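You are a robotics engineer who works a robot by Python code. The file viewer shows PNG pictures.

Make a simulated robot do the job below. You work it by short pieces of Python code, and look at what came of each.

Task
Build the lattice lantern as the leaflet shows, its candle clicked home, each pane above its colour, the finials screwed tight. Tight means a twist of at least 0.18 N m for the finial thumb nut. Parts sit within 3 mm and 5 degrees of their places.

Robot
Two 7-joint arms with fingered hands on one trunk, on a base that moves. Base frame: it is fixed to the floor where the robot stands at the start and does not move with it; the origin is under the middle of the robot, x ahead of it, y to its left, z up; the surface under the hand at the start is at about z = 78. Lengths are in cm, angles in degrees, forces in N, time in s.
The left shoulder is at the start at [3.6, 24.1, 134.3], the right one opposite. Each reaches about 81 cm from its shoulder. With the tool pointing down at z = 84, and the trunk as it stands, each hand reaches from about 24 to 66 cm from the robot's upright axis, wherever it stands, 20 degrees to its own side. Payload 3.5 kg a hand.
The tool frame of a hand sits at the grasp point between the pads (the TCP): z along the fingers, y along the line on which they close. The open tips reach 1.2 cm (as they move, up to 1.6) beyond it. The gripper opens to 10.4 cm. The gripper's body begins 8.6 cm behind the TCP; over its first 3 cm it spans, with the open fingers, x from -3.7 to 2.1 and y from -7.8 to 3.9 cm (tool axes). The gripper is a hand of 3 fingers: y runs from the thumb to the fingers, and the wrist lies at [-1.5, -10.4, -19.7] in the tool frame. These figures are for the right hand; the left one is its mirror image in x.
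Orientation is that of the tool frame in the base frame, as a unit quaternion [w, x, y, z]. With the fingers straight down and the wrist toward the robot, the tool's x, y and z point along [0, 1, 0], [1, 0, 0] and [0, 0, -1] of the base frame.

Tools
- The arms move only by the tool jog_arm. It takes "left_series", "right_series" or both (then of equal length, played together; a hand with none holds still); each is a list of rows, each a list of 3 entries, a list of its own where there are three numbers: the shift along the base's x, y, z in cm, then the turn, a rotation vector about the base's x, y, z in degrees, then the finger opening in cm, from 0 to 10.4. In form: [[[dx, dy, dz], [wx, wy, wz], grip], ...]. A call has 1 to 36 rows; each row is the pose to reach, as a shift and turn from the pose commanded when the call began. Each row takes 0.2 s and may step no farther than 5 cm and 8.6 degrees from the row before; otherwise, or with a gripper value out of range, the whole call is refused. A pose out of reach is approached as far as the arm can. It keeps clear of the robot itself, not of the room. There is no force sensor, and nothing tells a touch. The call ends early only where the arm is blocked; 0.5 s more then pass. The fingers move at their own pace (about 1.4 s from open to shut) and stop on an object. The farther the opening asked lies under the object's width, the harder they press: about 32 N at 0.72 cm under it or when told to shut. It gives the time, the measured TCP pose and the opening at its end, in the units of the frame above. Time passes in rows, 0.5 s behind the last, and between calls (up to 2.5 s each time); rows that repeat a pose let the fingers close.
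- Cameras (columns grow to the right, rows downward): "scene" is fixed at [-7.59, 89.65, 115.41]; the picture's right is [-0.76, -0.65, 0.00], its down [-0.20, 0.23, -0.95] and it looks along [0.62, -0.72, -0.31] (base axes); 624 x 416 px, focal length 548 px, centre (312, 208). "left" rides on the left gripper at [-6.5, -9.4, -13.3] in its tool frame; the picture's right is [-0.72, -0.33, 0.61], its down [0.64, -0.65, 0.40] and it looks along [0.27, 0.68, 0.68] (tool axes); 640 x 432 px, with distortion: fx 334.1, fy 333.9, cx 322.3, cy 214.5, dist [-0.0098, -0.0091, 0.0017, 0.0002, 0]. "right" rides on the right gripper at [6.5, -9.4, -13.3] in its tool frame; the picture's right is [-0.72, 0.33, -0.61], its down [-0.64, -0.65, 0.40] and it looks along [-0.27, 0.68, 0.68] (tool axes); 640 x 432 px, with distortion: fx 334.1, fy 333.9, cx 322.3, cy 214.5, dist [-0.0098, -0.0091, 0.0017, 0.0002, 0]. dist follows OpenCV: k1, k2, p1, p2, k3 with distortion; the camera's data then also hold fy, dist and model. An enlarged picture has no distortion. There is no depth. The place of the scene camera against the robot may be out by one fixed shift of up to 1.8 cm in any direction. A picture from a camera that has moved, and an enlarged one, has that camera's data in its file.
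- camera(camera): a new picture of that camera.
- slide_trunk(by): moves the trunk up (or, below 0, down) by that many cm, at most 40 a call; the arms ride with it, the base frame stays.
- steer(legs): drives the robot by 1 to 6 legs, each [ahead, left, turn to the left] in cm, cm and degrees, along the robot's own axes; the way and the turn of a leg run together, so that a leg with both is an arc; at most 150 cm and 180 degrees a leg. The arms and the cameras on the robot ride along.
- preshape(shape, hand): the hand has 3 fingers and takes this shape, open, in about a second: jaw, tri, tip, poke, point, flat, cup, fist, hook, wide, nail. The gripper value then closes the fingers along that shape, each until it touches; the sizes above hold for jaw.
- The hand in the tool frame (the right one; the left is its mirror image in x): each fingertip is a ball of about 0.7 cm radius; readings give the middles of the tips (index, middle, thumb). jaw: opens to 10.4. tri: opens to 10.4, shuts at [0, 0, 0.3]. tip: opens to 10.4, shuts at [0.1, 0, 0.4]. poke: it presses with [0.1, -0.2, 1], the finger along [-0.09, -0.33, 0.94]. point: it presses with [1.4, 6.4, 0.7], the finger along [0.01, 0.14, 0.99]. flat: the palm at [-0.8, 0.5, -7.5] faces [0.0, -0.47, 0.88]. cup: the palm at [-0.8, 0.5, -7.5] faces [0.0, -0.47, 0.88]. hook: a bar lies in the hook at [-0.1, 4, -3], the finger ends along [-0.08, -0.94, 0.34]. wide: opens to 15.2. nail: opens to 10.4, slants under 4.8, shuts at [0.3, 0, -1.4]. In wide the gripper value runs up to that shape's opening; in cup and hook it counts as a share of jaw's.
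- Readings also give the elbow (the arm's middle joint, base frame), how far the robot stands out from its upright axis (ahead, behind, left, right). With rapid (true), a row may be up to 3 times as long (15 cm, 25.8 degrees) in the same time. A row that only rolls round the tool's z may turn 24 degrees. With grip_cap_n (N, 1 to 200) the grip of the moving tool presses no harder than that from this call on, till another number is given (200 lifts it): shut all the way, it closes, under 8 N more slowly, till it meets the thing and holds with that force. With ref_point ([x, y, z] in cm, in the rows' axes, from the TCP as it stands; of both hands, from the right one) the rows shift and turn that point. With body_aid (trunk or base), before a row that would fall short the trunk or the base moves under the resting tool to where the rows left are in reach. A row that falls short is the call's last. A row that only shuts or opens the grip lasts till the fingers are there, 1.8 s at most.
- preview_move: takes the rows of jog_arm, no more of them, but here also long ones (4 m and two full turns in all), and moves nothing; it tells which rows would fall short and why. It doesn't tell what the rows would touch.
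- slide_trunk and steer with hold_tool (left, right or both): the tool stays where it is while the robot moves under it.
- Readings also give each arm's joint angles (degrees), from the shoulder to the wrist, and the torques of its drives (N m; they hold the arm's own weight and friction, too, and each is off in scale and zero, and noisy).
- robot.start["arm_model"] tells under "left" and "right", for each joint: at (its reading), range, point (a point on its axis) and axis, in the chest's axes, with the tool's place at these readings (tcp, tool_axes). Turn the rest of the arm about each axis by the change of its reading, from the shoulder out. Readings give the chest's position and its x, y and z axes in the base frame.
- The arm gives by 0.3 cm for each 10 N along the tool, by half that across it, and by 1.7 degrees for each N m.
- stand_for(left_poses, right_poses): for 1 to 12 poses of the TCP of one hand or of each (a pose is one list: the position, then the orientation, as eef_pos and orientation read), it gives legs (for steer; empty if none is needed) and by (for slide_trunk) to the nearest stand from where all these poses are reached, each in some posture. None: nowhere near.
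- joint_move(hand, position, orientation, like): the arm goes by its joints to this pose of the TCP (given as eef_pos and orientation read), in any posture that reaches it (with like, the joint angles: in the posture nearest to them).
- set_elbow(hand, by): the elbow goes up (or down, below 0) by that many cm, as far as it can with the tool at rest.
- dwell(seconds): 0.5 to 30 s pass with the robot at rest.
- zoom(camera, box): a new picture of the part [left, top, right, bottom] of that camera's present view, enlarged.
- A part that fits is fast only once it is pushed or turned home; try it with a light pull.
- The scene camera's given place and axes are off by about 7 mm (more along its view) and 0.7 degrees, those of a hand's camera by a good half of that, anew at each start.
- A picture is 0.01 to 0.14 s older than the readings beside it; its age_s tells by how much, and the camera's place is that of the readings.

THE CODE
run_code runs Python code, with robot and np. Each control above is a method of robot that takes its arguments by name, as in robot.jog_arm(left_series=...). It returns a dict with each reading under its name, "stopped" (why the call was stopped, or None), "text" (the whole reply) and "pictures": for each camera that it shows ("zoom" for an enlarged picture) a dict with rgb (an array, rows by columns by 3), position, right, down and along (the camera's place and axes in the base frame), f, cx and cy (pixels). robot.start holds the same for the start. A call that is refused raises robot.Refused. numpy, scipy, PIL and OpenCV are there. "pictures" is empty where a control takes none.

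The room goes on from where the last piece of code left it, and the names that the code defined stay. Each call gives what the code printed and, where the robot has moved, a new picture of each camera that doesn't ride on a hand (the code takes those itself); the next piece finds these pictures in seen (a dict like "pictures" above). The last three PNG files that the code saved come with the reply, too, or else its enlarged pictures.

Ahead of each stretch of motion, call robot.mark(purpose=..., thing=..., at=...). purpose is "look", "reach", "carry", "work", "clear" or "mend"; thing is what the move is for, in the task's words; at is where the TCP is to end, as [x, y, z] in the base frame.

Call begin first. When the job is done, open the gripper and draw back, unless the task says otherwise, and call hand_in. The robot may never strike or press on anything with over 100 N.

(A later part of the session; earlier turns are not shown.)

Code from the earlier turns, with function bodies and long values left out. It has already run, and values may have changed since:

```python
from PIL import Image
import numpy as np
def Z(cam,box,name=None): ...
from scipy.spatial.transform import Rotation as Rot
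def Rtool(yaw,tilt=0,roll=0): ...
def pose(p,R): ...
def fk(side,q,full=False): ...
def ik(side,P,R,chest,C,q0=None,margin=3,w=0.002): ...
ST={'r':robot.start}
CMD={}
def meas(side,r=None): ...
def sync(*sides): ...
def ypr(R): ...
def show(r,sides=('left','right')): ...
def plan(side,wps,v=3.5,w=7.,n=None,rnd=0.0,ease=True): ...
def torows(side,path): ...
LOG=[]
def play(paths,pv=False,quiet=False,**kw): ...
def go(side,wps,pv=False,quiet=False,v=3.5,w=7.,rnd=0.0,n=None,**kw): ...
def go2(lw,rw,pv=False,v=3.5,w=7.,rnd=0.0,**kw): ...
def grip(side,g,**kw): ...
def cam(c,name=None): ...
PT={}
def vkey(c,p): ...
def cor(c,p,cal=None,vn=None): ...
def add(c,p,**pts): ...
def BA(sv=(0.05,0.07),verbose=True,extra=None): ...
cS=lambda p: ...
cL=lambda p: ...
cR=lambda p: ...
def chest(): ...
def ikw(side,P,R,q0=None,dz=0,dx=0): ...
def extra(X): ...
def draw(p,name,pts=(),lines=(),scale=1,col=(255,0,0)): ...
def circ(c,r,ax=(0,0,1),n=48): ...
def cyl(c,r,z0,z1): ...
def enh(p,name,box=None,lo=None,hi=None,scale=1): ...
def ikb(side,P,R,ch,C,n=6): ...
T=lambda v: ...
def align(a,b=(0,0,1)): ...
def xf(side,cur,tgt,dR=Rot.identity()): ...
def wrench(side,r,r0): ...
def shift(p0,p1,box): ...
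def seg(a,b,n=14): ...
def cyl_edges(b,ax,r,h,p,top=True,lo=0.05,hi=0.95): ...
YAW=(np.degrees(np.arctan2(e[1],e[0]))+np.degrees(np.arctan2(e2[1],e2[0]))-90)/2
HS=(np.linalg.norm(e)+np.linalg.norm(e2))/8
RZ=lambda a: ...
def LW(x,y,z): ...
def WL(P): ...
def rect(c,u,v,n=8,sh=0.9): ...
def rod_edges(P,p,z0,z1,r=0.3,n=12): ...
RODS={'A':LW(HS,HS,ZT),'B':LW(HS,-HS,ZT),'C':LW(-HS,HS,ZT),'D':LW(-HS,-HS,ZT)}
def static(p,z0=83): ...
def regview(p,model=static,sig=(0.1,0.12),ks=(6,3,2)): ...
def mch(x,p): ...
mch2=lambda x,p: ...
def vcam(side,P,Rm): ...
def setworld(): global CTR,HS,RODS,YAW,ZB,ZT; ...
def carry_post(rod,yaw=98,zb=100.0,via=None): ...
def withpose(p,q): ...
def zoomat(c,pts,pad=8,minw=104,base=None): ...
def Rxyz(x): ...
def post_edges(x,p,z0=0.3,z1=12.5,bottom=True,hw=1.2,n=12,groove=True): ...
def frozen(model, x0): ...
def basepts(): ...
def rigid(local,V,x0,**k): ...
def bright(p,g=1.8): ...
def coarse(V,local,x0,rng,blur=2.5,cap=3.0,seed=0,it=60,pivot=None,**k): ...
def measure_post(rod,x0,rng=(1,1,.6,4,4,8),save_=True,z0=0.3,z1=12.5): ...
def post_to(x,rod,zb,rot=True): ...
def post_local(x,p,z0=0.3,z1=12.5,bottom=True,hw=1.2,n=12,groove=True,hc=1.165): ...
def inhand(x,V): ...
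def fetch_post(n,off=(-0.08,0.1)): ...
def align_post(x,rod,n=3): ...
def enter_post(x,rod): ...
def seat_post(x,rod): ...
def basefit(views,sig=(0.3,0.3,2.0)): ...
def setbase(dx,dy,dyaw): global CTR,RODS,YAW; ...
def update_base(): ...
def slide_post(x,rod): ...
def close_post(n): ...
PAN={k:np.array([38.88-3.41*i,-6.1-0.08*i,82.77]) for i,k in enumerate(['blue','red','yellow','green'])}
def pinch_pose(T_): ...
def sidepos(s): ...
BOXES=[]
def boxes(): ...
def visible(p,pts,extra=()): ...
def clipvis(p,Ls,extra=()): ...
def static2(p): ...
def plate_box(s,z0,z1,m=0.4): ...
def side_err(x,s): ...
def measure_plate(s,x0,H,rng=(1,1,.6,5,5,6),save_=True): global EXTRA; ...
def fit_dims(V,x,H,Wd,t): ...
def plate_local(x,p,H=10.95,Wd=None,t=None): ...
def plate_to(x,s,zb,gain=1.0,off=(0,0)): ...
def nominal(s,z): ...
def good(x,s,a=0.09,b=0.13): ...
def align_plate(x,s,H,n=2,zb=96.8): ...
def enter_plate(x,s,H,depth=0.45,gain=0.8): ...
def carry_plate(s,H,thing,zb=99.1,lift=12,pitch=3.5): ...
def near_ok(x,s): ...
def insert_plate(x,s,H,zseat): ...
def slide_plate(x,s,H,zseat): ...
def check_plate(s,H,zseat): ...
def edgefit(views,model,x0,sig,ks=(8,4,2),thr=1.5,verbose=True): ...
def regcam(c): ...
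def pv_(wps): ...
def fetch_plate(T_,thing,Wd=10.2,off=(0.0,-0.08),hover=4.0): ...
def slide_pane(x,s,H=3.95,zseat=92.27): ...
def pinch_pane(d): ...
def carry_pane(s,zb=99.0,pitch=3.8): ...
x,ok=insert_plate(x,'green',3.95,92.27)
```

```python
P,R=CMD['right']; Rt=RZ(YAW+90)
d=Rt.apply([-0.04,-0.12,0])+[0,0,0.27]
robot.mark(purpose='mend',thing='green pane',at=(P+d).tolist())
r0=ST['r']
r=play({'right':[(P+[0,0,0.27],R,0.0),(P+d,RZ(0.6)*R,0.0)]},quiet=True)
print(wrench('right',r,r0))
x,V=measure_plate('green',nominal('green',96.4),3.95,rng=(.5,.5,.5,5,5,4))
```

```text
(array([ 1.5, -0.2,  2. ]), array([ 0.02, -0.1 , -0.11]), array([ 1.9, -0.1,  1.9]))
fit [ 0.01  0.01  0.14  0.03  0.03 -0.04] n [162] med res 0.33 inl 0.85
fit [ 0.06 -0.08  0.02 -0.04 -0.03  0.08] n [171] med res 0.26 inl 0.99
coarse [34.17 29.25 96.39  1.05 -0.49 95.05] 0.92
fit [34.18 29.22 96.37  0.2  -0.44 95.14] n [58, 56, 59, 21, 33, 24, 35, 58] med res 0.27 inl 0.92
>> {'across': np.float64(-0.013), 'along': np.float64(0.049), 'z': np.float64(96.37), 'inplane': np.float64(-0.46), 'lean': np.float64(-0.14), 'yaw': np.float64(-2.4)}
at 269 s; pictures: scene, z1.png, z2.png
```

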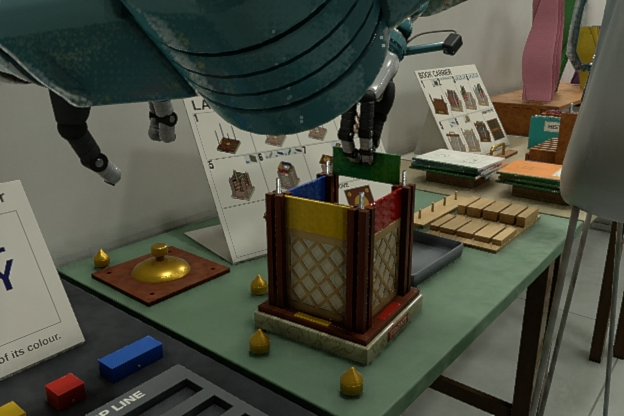

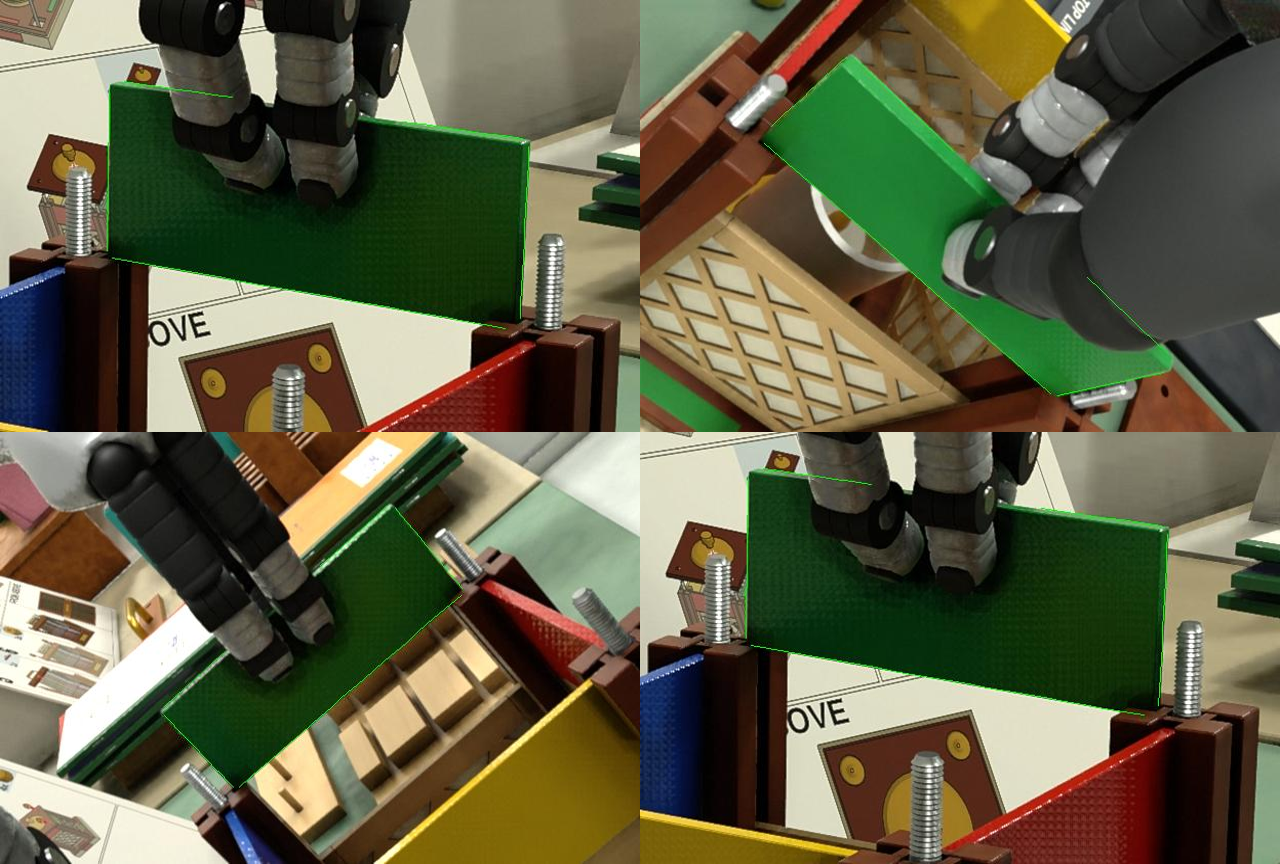

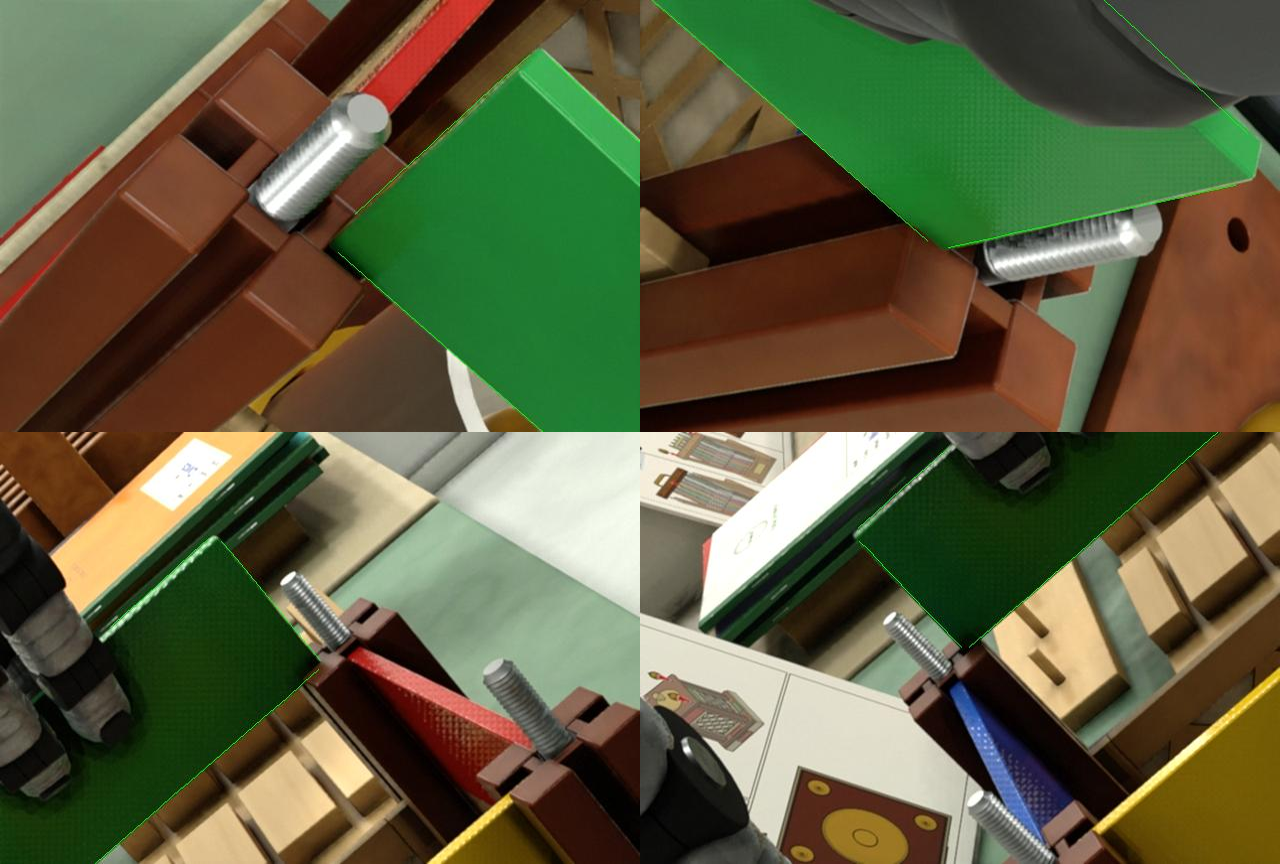

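```python
r0=ST['r']
Pn,Rn=plate_to(x,'green',96.58,gain=0.95,off=(0,0.0))
robot.mark(purpose='carry',thing='green pane',at=(Pn+[0,0,-4.3]).tolist())
r=play({'right':[(Pn,Rn,0.0)]},quiet=True)
print(wrench('right',r,r0))
x,V=measure_plate('green',nominal('green',96.55),3.95,rng=(.5,.5,.5,5,5,4))
```

```text
(array([-1.2,  0.4,  3.1]), array([-1.07, -0.41, -0.29]), array([-0.3, -1. ,  2.3]))
fit [-0.11  0.01  0.16  0.03 -0.03 -0.03] n [154] med res 0.26 inl 0.93
fit [ 0.08 -0.05  0.03 -0.06 -0.03  0.03] n [168] med res 0.24 inl 0.98
coarse [34.38 29.32 96.58  0.34 -1.73 96.6 ] 0.94
fit [34.35 29.31 96.58  0.23 -1.43 96.36] n [58, 58, 60, 21, 34, 21, 35, 58] med res 0.29 inl 0.94
>> {'across': np.float64(0.057), 'along': np.float64(-0.133), 'z': np.float64(96.58), 'inplane': np.float64(-1.44), 'lean': np.float64(-0.04), 'yaw': np.float64(-1.17)}
at 269 s; pictures: scene, z1.png, z2.png
```

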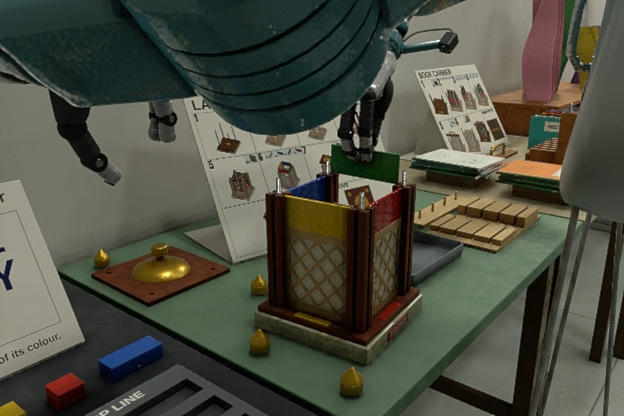

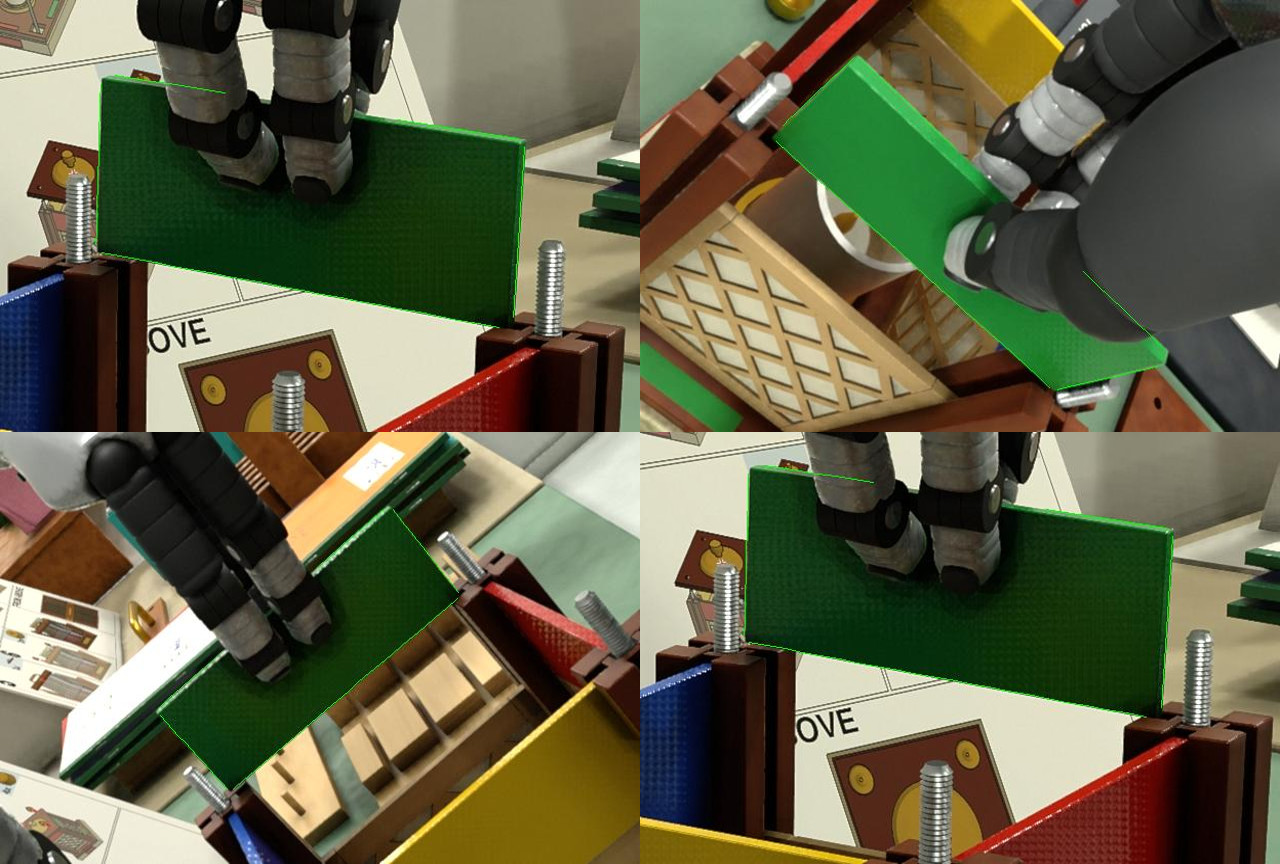

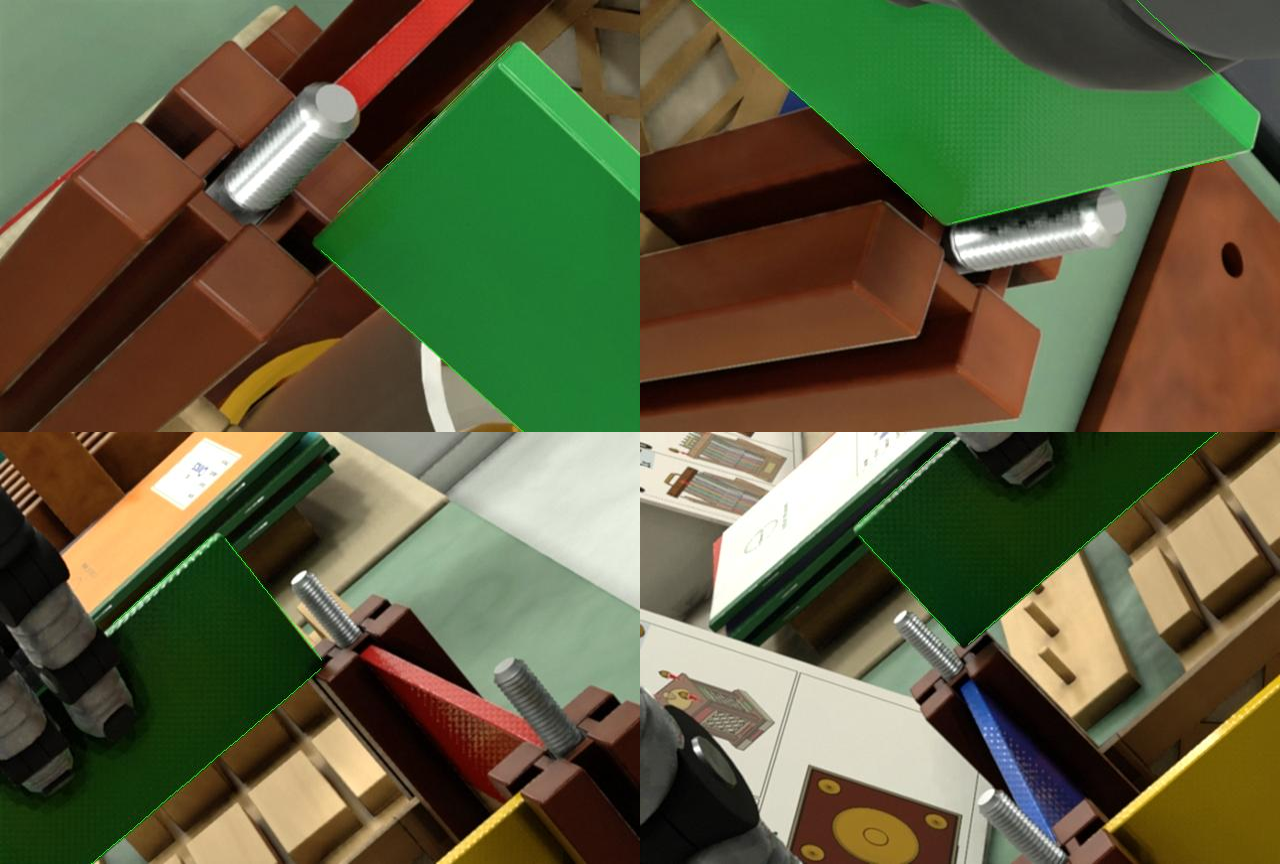

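```python
x,V,ok=enter_plate(x,'green',3.95,depth=0.45,gain=0.9); print(ok)
```

```text
F [-0.8 -0.8 -0.6]
fit [-0.04 -0.05  0.07 -0.03 -0.06 -0.03] n [148] med res 0.35 inl 0.91
fit [ 0.07 -0.04  0.03 -0.06 -0.03  0.04] n [170] med res 0.24 inl 0.98
coarse [34.17 29.19 96.07 -0.73  0.51 98.75] 0.94
fit [34.13 29.21 96.02 -0.81  0.99 98.4 ] n [38, 54, 56, 19, 31, 22, 33, 41] med res 0.46 inl 0.83
>> {'across': np.float64(-0.015), 'along': np.float64(0.105), 'z': np.float64(96.02), 'inplane': np.float64(1.08), 'lean': np.float64(0.68), 'yaw': np.float64(0.87)}
True
at 270 s; pictures: scene, z1.png, z2.png
```

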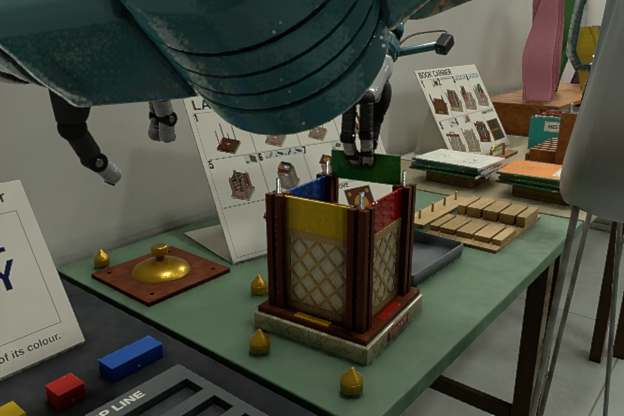

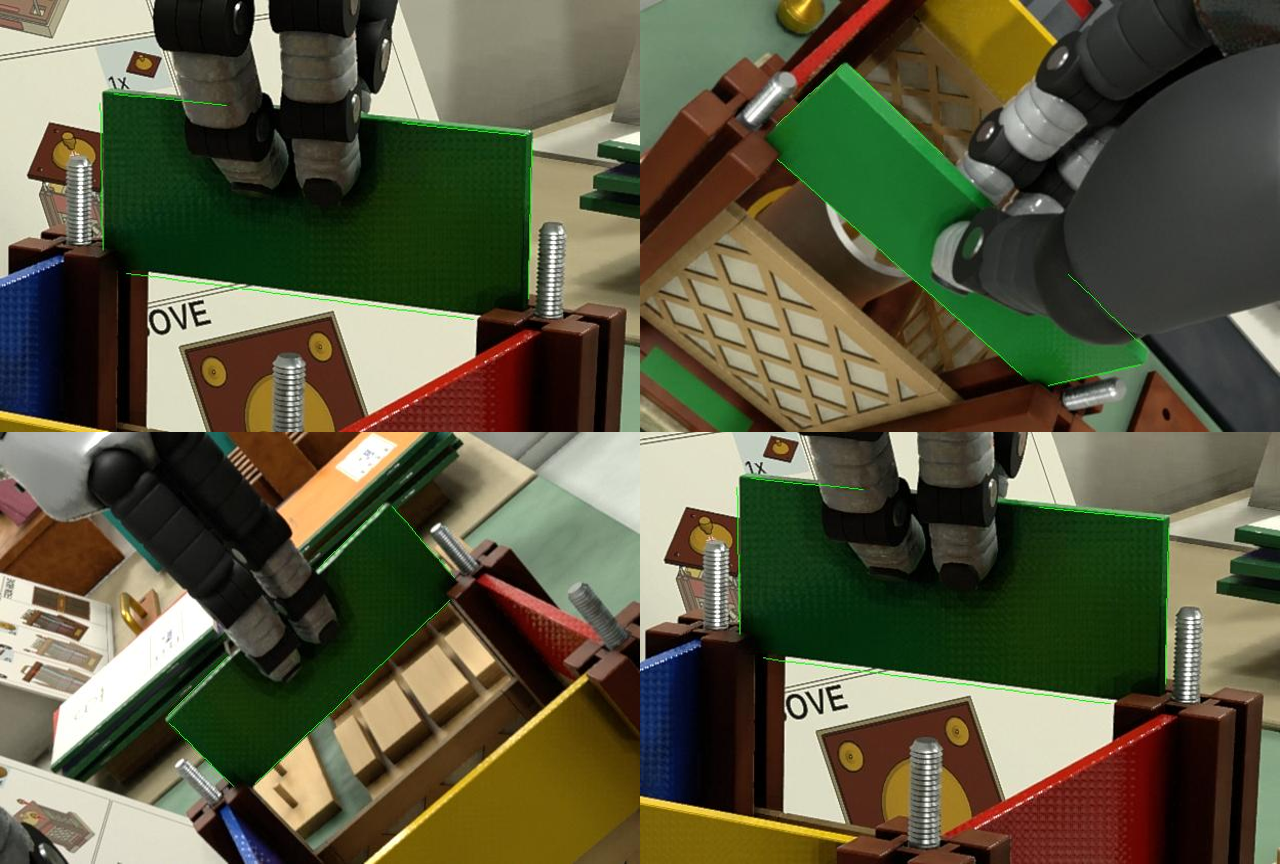

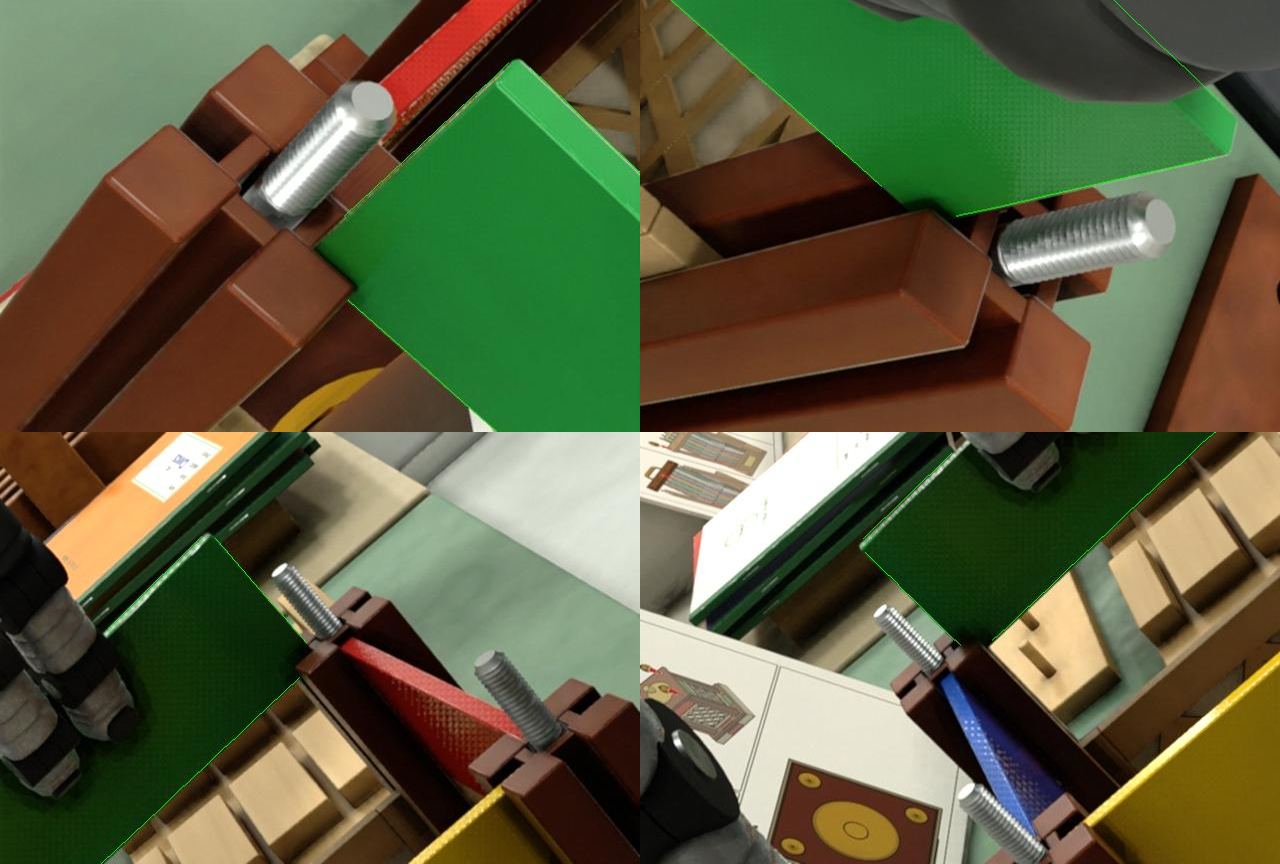

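```python
slide_pane(x,'green')
```

```text
F [-1.2 -0.1 -5.3] dev [-0.03  0.1   0.2 ]
fit [-0.06  0.06  0.17  0.05 -0.01 -0.03] n [162] med res 0.4 inl 0.88
at 272 s; pictures: scene, z1.png, z2.png
```

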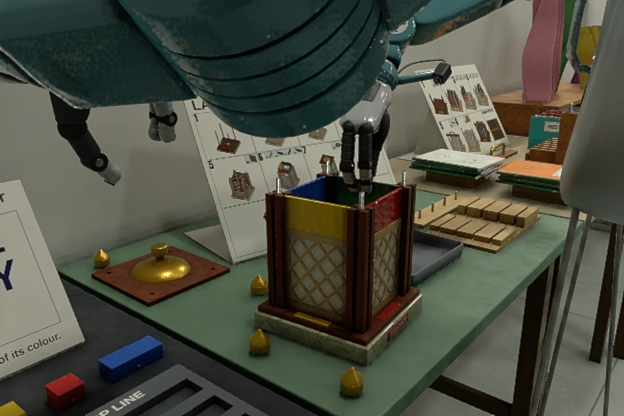

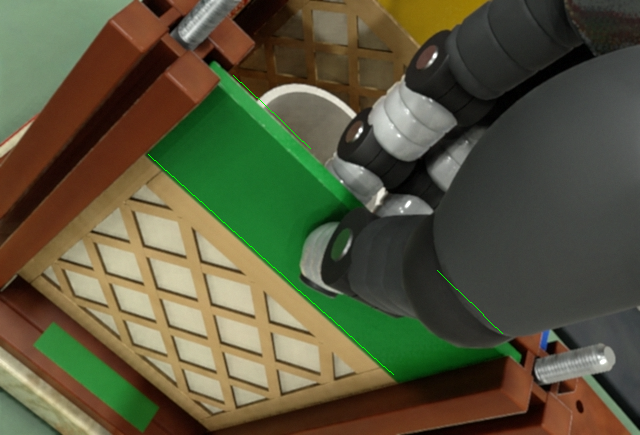

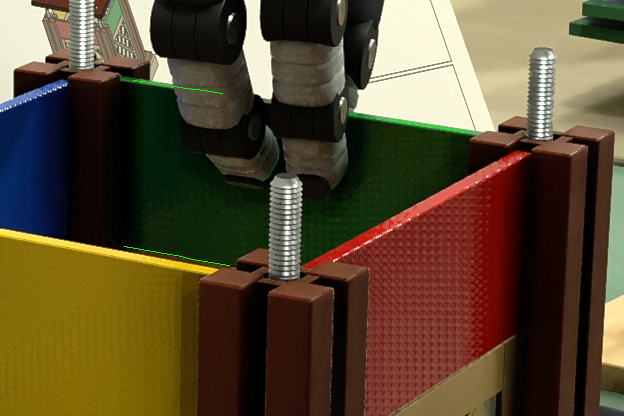

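```python
seenk=set()
for r in LOG:
    c=np.array(r['chest position']); b=np.array(r['robot x, y, heading']); k=(round(c[2]/2),round(b[0]))
    if k not in seenk:
        seenk.add(k); print(c,b,'rel',(c[:2]-b[:2]).round(1),'pitch',round(np.degrees(np.arcsin(r['chest axes'][2][0])),1), r['stands out'])
print([ (r['time'],r.get("left joints allow a turn about the tool's z of")) for r in LOG if r.get("left joints allow a turn about the tool's z of")][-10:])
```

```text
[  1.62  22.83 134.33] [-0.08 23.02  0.  ] rel [ 1.7 -0.2] pitch 2.5 [76.3, 24.0, 37.8, 45.0]
[  8.89  22.76 108.5 ] [-0.08 23.02  0.  ] rel [ 9.  -0.3] pitch 14.2 [82.0, 24.0, 35.7, 54.2]
[  0.89  22.78 139.34] [-0.08 23.02  0.  ] rel [ 1.  -0.2] pitch 1.5 [46.3, 24.0, 36.9, 51.2]
[ -2.05  27.26 135.55] [-3.6  27.03 -0.1 ] rel [1.6 0.2] pitch 2.3 [48.2, 24.0, 57.2, 58.0]
[ -5.    27.31 135.46] [-6.48 27.63  0.1 ] rel [ 1.5 -0.3] pitch 2.3 [47.1, 24.0, 57.2, 29.9]
[(34.3, [100.0, -30.0]), (37.9, [110.0, -100.0]), (39.1, [90.0, -80.0]), (40.6, [90.0, -80.0]), (44.2, [270.0, -30.0]), (45.7, [270.0, -30.0]), (46.8, [260.0, -30.0]), (47.3, [260.0, -30.0]), (48.7, [260.0, -30.0]), (53.0, [90.0, -70.0])]
at 272 s; pictures: none, as the robot has not moved
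```

```python
pz=np.polyfit([108.5,134.33,139.34],[14.2,2.5,1.5],2); px=np.polyfit([108.5,134.33,139.34],[9.0,1.7,1.0],2)
def chestat(bx,by,z,hd=0):
    zz=min(z,146); p=np.polyval(pz,zz); 
    C=(RZ(hd)*Rot.from_euler('y',p,degrees=True)).as_matrix(); return np.array([bx,by,z])+RZ(hd).apply([np.polyval(px,zz),-0.25,0]),C
def yawrange(side,P,ch,C,y0=0,tilt=0,margin=4,step=15):
    sc,q0,e,mg=ikb(side,P,Rtool(y0,tilt),ch,C,n=3)
    if e>0.2: return None
    out=[]
    for s in (1,-1):
        q=q0; y=y0
        while abs(y-y0)<300:
            q2,e=ik(side,P,Rtool(y+s*step,tilt),ch,C,q,margin=margin)
            if e>0.15 or np.abs(q2-q).max()>45: break
            q=q2; y+=s*step
        out.append(y)
    return out
import time; t=time.time()
for bx,by,z in [(-6.5,27.6,135.4),(-6.5,27.6,142),(0,23,139),(-6.5,20,140),(-12,20,140),(-6.5,12,140)]:
    ch,C=chestat(bx,by,z)
    print((bx,by,z),{k:yawrange('left',[*RODS[k][:2],97.9],ch,C,y0=-20) for k in 'AD'},round(time.time()-t))
```

```text
(-6.5, 27.6, 135.4) {'A': [70, -215], 'D': [40, -245]} 9
(-6.5, 27.6, 142) {'A': [100, -155], 'D': [55, -230]} 20
(0, 23, 139) {'A': [85, -230], 'D': [55, -275]} 30
(-6.5, 20, 140) {'A': [100, -185], 'D': [70, -245]} 41
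(-12, 20, 140) {'A': [115, -110], 'D': [70, -215]} 52
(-6.5, 12, 140) {'A': [190, -185], 'D': [85, -245]} 65
at 272 s; pictures: none, as the robot has not moved
```

```python
def tryik(side,P,R,bx,by,z):
    ch,C=chestat(bx,by,z); sc,q,e,mg=ikb(side,P,R,ch,C,n=3); el=C@fk(side,q,True)[2][3]+ch
    return (round(e,1),q.round(0).astype(int).tolist(),el.round(0).tolist())
for z in (125,120,115,110):
    for yaw in (-20,10): print('knob',z,yaw,tryik('left',[63.96,42.56,82.6],Rtool(yaw),-6.5,27.6,z))
for z in (135,128,120):
    print('f1',z,tryik('left',[47.26,37,79.3],Rtool(-108),-6.5,27.6,z))
    print('f1R',z,tryik('right',[47.26,37,79.3],Rtool(118),-6.5,27.6,z))
for z in (135,):
    print('f2',z,tryik('left',[35.96,47.85,79.3],Rtool(-30),-6.5,27.6,z))
    print('f3',z,tryik('left',[22.5,47,79.3],Rtool(-30),-6.5,27.6,z))
for z in (112,108.5,104):
    print('f4',z,tryik('left',[74.54,46.94,79.3],Rtool(-5),0,25,z))
print(robot.stand_for(left_poses=[pose([63.96,42.56,82.6],Rtool(0))]))
print(robot.stand_for(left_poses=[pose([47.26,37,79.3],Rtool(-108))]))
print(robot.stand_for(left_poses=[pose([74.54,46.94,79.3],Rtool(-5))]))
```

```text
knob 125 -20 (1.6, [68, -4, 3, 11, 11, -37, -26], [27.0, 49.0, 113.0])
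knob 125 10 (1.1, [67, -8, -12, 11, -12, -39, 32], [27.0, 47.0, 113.0])
knob 120 -20 (0.0, [67, 7, -40, 35, 40, -50, -6], [28.0, 53.0, 106.0])
knob 120 10 (0.0, [66, 4, -44, 40, 15, -58, 40], [27.0, 52.0, 105.0])
knob 115 -20 (0.0, [67, 13, -38, 55, 37, -62, 2], [28.0, 56.0, 100.0])
knob 115 10 (0.0, [66, 8, -41, 58, 15, -72, 40], [28.0, 54.0, 99.0])
knob 110 -20 (0.0, [70, 16, -37, 67, 37, -72, 7], [30.0, 58.0, 95.0])
knob 110 10 (0.0, [69, 11, -39, 70, 16, -82, 41], [30.0, 55.0, 95.0])
f1 135 (6.0, [53, -5, 7, 11, 28, -69, -119], [22.0, 49.0, 118.0])
f1R 135 (10.8, [54, -17, -51, 11, 74, -57, -108], [20.0, 14.0, 119.0])
f1 128 (2.2, [60, -5, 5, 11, 28, -77, -115], [25.0, 49.0, 113.0])
f1R 128 (7.1, [61, -19, -45, 11, 69, -65, -104], [23.0, 15.0, 114.0])
f1 120 (0.0, [58, 8, -37, 46, 70, -88, -90], [25.0, 54.0, 102.0])
f1R 120 (3.2, [71, -21, -37, 11, 63, -75, -99], [26.0, 16.0, 109.0])
f2 135 (0.0, [12, 30, -36, 83, 34, -38, -4], [4.0, 65.0, 109.0])
f3 135 (0.0, [-12, 37, -33, 105, 14, -36, 12], [-7.0, 68.0, 110.0])
f4 112 (0.0, [73, 14, -38, 43, 33, -58, 10], [37.0, 54.0, 99.0])
f4 108.5 (0.0, [73, 17, -36, 55, 32, -67, 13], [37.0, 56.0, 95.0])
f4 104 (0.0, [77, 20, -34, 67, 32, -76, 16], [39.0, 58.0, 91.0])
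{'stopped': None, 'text': 'legs: [[7.5, 0.0, 0.0]]\nby: -20.0', 'legs': [[7.5, 0.0, 0.0]], 'by': -20.0, 'pictures': {}}
{'stopped': None, 'text': 'legs: [[7.5, 0.0, 0.0]]\nby: -20.0', 'legs': [[7.5, 0.0, 0.0]], 'by': -20.0, 'pictures': {}}
{'stopped': None, 'text': 'legs: [[7.5, 0.0, 0.0], [0.0, 0.0, -30.0]]\nby: -20.0', 'legs': [[7.5, 0.0, 0.0], [0.0, 0.0, -30.0]], 'by': -20.0, 'pictures': {}}
at 272 s; pictures: scene
```

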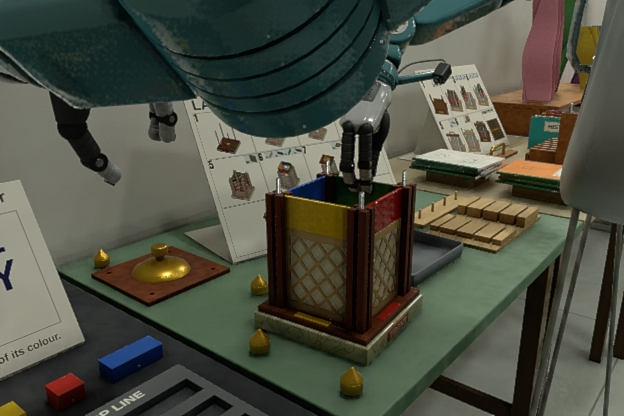

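```python
BOXES.append(plate_box('green',92,96.15,0.2))
P,R=CMD['right']
rw=[(P+[0,0,0.1],R,1.7,0.05),(P+[0,0,7],R,None,2.5),([38,20,107],Rtool(86,3),2.5),([42,13,108],Rtool(72,6),3.0)]
lw=[([44,57,109],Rtool(-58,14),5.0),([58.5,45,110],Rtool(-25,0),5.0)]
pl=plan('left',lw,3.0,6.,rnd=1.0); pr=plan('right',rw[1:],3.0,6.,rnd=1.0)
pr=[(P+[0,0,0.1],R,1.7)]*2+[(p,r_,max(g,1.7)) for p,r_,g in pr]
print(len(pl),len(pr))
pl=plan('left',lw,3.0,6.,n=len(pr),rnd=1.0)
play({'left':pl,'right':pr},pv=True)
```

```text
13 13
13 rows; every row is in reach
left fingertips at the last pose, as now bent (base frame): [[61.0, 43.0, 109.7], [61.8, 44.6, 109.7], [55.5, 46.3, 109.8]]
right fingertips at the last pose, as now bent (base frame): [[41.5, 14.0, 107.7], [43.1, 13.4, 107.7], [41.6, 12.5, 107.6]]
at 272 s; pictures: scene
```

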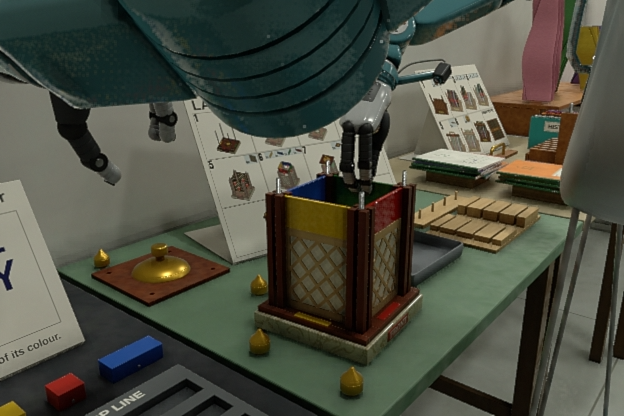

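```python
robot.mark(purpose='clear',thing='green pane',at=[42,13,108])
r=play({'left':pl,'right':pr})
bL=cam('left','z1.png'); bR=cam('right','z2.png')
```

```text
t 274.8 stopped: None
left P [ 58.35  45.04 109.98] ypr [-25.16  -0.1    0.06] w 4.95 | cmd [ 58.5  45.  110. ] [-25.  -0.  -0.] 
   q [61.3, 15.2, -30.5, 60.9, 40.0, -73.5, -6.5] elbow [23.36, 57.7, 122.68] 
   tq [16.09, 0.92, 3.62, 3.89, 0.11, 0.58, 0.06] tips [[-0.59, 3.19, 0.34], [1.08, 3.13, 0.4], [-0.01, -3.2, 0.32]]
right P [ 41.93  13.26 107.98] ypr [72.14  6.17 -0.08] w 2.97 | cmd [ 42.  13. 108.] [72.  6.  0.] 
   q [89.1, 47.4, -102.5, 94.5, 113.7, -38.2, -40.3] elbow [19.33, -16.94, 133.62] 
   tq [18.34, -0.6, 5.23, -0.08, 0.22, 0.68, 0.14] tips [[0.56, 2.12, 0.34], [-1.16, 2.2, 0.33], [0.06, -2.17, 0.35]]
chest [-5.04, 27.3, 135.33] pitch 2.2 base [-6.48, 27.63, 0.1]
at 275 s; pictures: scene, z1.png, z2.png
```

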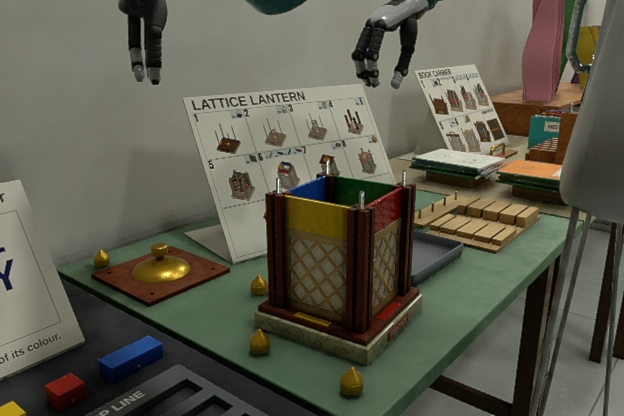

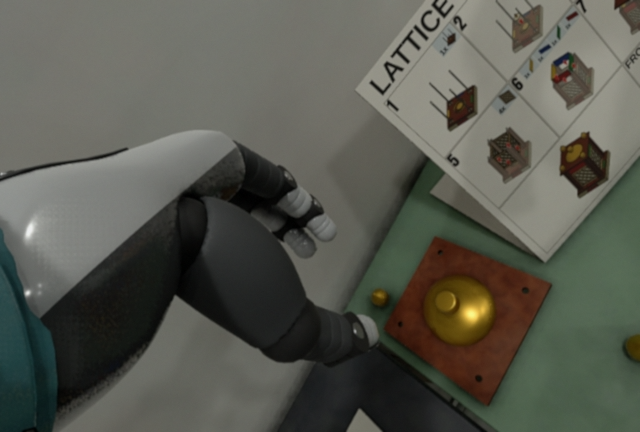

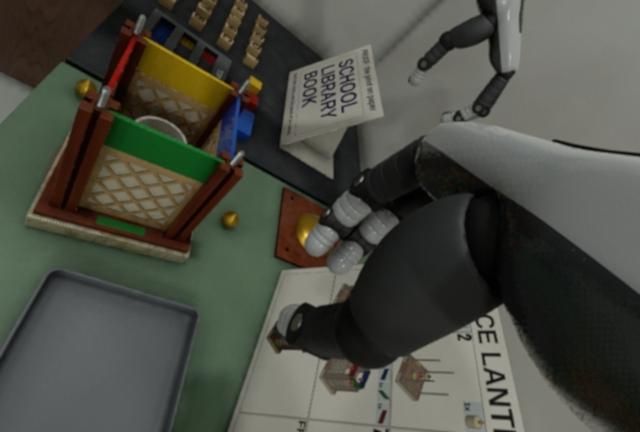

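```python
update_base()
a=Z('left',[540,0,640,68]); b=Z('left',[530,120,634,200]); c=zoomat('scene',[PT['knob']+[0,0,1],PT['knob']-[0,0,4]]); d=zoomat('scene',[[22.5,47,78],[22.5,47,81.5]]); e=zoomat('scene',[[35.96,47.85,78],[35.96,47.85,81.5]]); f=Z('scene',[300,130,404,199])
def mosaic(ps,name,nc=2,g=1.3,size=(640,432)):
    ims=[np.array(Image.fromarray(np.asarray(bright(p,g)['rgb']).astype(np.uint8)).resize(size)) for p in ps]
    while len(ims)%nc: ims.append(np.zeros_like(ims[0]))
    Image.fromarray(np.vstack([np.hstack(ims[i:i+nc]) for i in range(0,len(ims),nc)])).save(name)
mosaic([b,f,c,d],'z1.png'); KN=c; F3=d; F2=e
```

```text
fit [ 0.03 -0.02 -0.02] n [107, 140] med res 0.55 inl 0.86
at 275 s; pictures: z1.png
```

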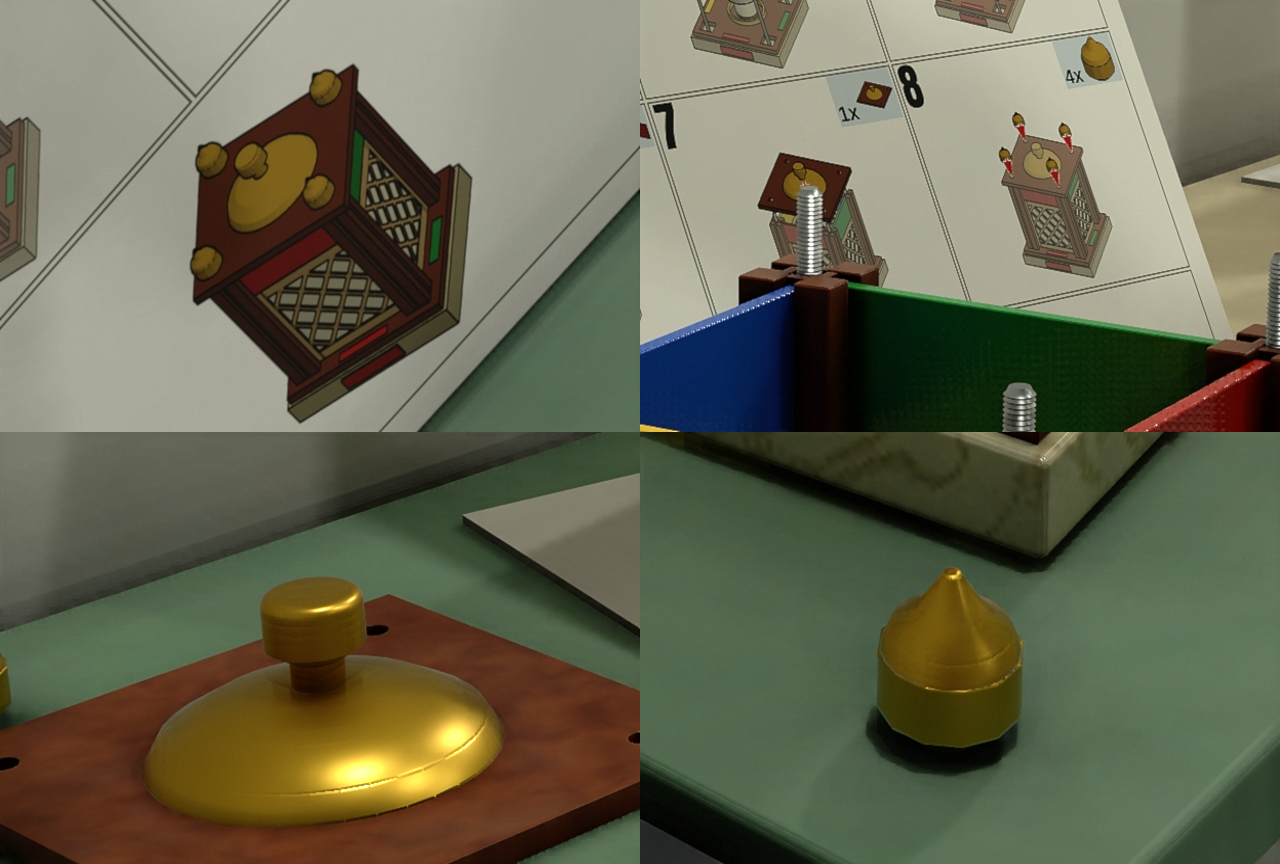

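```python
robot.mark(purpose='reach',thing='roof',at=[63.9,42.4,82.8])
r=robot.slide_trunk(by=-18); ST['r']=r; LOG.append(r); sync(); show(r)
bL=cam('left','z1.png')
```

```text
t 277.5 stopped: None
left P [58.32 44.88 92.21] ypr [-25.    -0.06  -0.1 ] w 4.95 | cmd [58.32 44.88 92.21] [-25.    -0.06  -0.1 ] 
   q [59.4, 16.7, -24.6, 77.5, 35.7, -81.8, -2.7] elbow [25.3, 58.37, 100.63] 
   tq [14.47, 0.38, 3.3, 3.87, 0.02, 0.58, 0.06] tips [[-0.59, 3.19, 0.34], [1.08, 3.13, 0.4], [-0.01, -3.2, 0.32]]
right P [41.95 13.04 90.14] ypr [72.11  6.21  0.4 ] w 2.97 | cmd [41.95 13.04 90.14] [72.11  6.21  0.4 ] 
   q [62.9, 49.8, -59.0, 105.7, 88.0, -58.7, -27.9] elbow [19.25, -18.15, 105.56] 
   tq [14.55, 1.8, 5.4, 1.5, 0.25, 0.81, 0.08] tips [[0.56, 2.12, 0.34], [-1.16, 2.2, 0.33], [0.06, -2.17, 0.35]]
chest [-0.89, 27.26, 117.55] pitch 8.8 base [-6.49, 27.63, 0.1]
at 278 s; pictures: scene, z1.png
```

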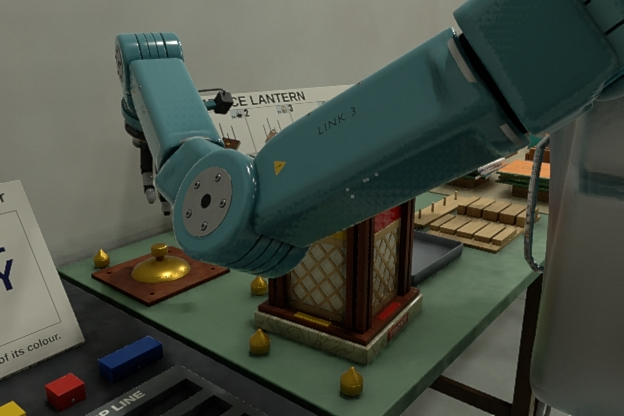

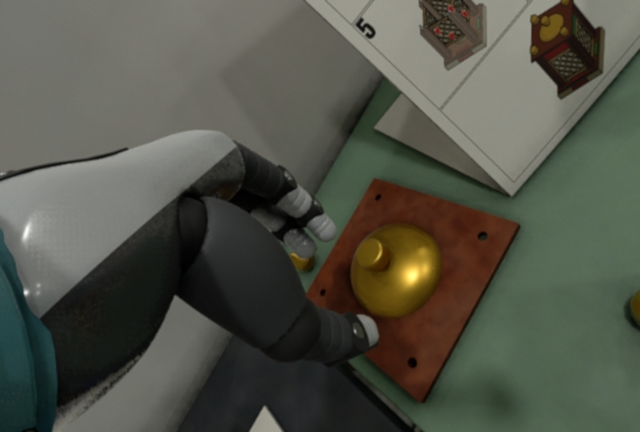

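```python
RH=7.75; RT=0.6; HR=0.37
def roof_local(x,p,RH=None,holes=True,knob=True,n=14,bottom=True,hr=None,hs=None,rt=None):
    RH=RH or globals()['RH']; hr=hr or HR; hs=hs or HS; rt=rt or RT
    o=Rxyz(x).inv().apply(np.asarray(p['position'])-np.asarray(x[:3])); Ls=[]
    for k in range(4):
        q=RZ(90*k); front=o@q.apply([1,0,0])>RH+0.5
        if o[2]>0 or front: Ls.append(q.apply(seg([RH,-RH+0.4,0],[RH,RH-0.4,0],n)))
        if front and bottom: Ls.append(q.apply(seg([RH,-RH+0.4,-rt],[RH,RH-0.4,-rt],n)))
        if holes and o[2]>3:
            t=np.linspace(0,2*np.pi,13); Ls.append(q.apply([hs,hs,0])+hr*np.c_[np.cos(t),np.sin(t),0*t])
    if knob: Ls+=cyl_edges(np.array([0,0,3.05]),[0,0,1],1.22,1.3,{'position':o},lo=0.15,hi=0.85)[:2]
    return Ls
x0=np.array([64.08,42.57,78.87,0,0,0.8])
cs=[x0[:3]+[a,b,0] for a in(-8,8) for b in (-8,8)]
VL=zoomat('left',cs,base=bL); VS=zoomat('scene',cs+[PT['knob']])
Vh=[zoomat('left',[PT[h]+[a,a,0] for a in (-1,1)],base=bL) for h in ('h1','h2','h3','h4')]
xr=coarse([VL],roof_local,x0,(.8,.8,.01,.01,.01,2))
m=lambda x,p:[np.array([x[0],x[1],78.87])+RZ(x[2]).apply(L) for L in roof_local(x0,p,RH=x[3],hr=x[4],hs=x[5],rt=x[6])]
xx=edgefit([VL]+Vh,m,[xr[0],xr[1],xr[5],7.75,0.37,5.783,0.6],[.5,.5,2,.2,.1,.1,.1],ks=(5,3,2),thr=1.0)
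xs=edgefit([VS],m,[64.08,42.57,0.8,7.75,0.37,5.783,0.6],[.5,.5,2,.2,.1,.1,.1],ks=(5,3,2),thr=1.0)
def overlay(V,m,x,name,g=1.5,nc=2):
    ims=[]
    for p in V:
        draw(bright(p,g),'t.jpg',lines=m(x,p),col=(0,255,0)); ims.append(np.array(Image.open('t.jpg').resize((640,432))))
    while len(ims)%nc: ims.append(np.zeros_like(ims[0]))
    Image.fromarray(np.vstack([np.hstack(ims[i:i+nc]) for i in range(0,len(ims),nc)])).save(name)
overlay([VL,VS,Vh[2],Vh[3]],m,xx,'z1.png'); np.set_printoptions(precision=3,suppress=True); print(xx,xs); np.set_printoptions(precision=2,suppress=True)
```

```text
coarse [64.13 42.57 78.86  0.   -0.01  0.89] 0.89
fit [64.02 42.62  0.9   7.74  0.38  5.78  0.11] n [144, 26, 31, 23, 25] med res 0.29 inl 0.94
fit [64.16 42.57  0.89  7.78  0.37  5.8   0.76] n [162] med res 0.27 inl 0.85
[64.024 42.62   0.896  7.739  0.383  5.784  0.107] [64.157 42.571  0.893  7.78   0.365  5.795  0.758]
at 278 s; pictures: z1.png
```

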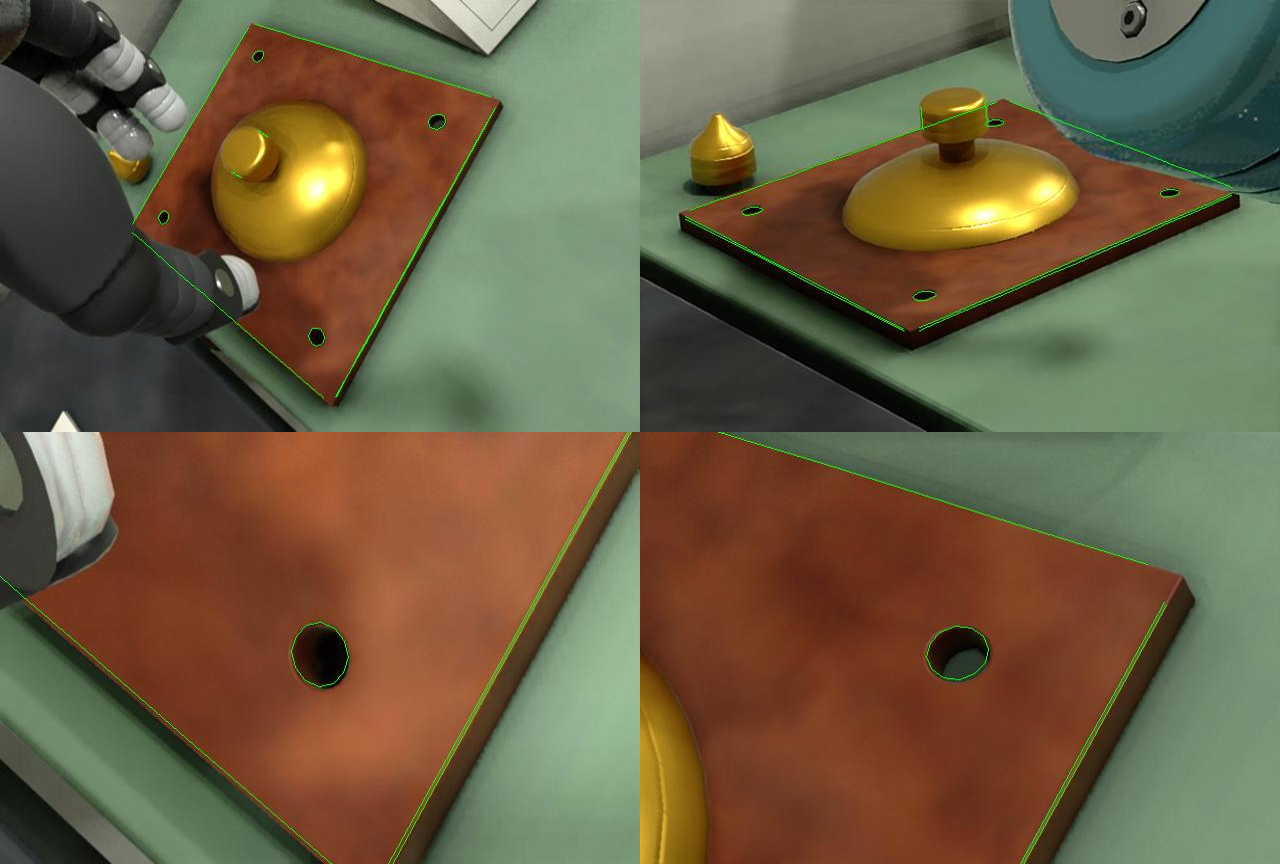

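```python
HR=0.38; Rg=Rtool(-25); G=np.array([64.05,42.6,82.85])-Rg.apply([0.2,0.05,0])
wps=[(G+[-0.5,0.2,4.5],Rg,4.8,2.8),(G,Rg,4.2,1.5)]
go('left',wps,rnd=0.6,pv=True)
r=go('left',wps,rnd=0.6)
bL=cam('left'); a=zoomat('left',[G+[a_,a_,h] for a_ in (-3,3) for h in (-3,3)],base=bL); b=zoomat('scene',[G+[a_,a_,h] for a_ in (-3,3) for h in (-3,3)]); mosaic([a,b],'z1.png')
```

```text
7 rows; every row is in reach
left fingertips at the last pose, as now bent (base frame): [[66.7, 40.6, 82.3], [67.4, 42.1, 82.3], [61.1, 43.9, 82.4]]
t 279.4 stopped: None
left P [63.97 42.44 82.72] ypr [-25.     0.03   0.25] w 4.33 | cmd [63.92 42.44 82.85] [-25.  -0.   0.] 
   q [65.4, 6.4, -27.0, 43.0, 34.0, -58.8, -13.9] elbow [27.67, 53.52, 103.03] 
   tq [16.16, -0.39, 2.24, 4.52, 0.14, 0.62, 0.04] tips [[-0.55, 2.78, 0.34], [1.13, 2.81, 0.44], [-0.05, -2.86, 0.23]]
chest [-0.85, 27.25, 117.54] pitch 8.8 base [-6.48, 27.63, 0.1]
at 279 s; pictures: scene, z1.png
```

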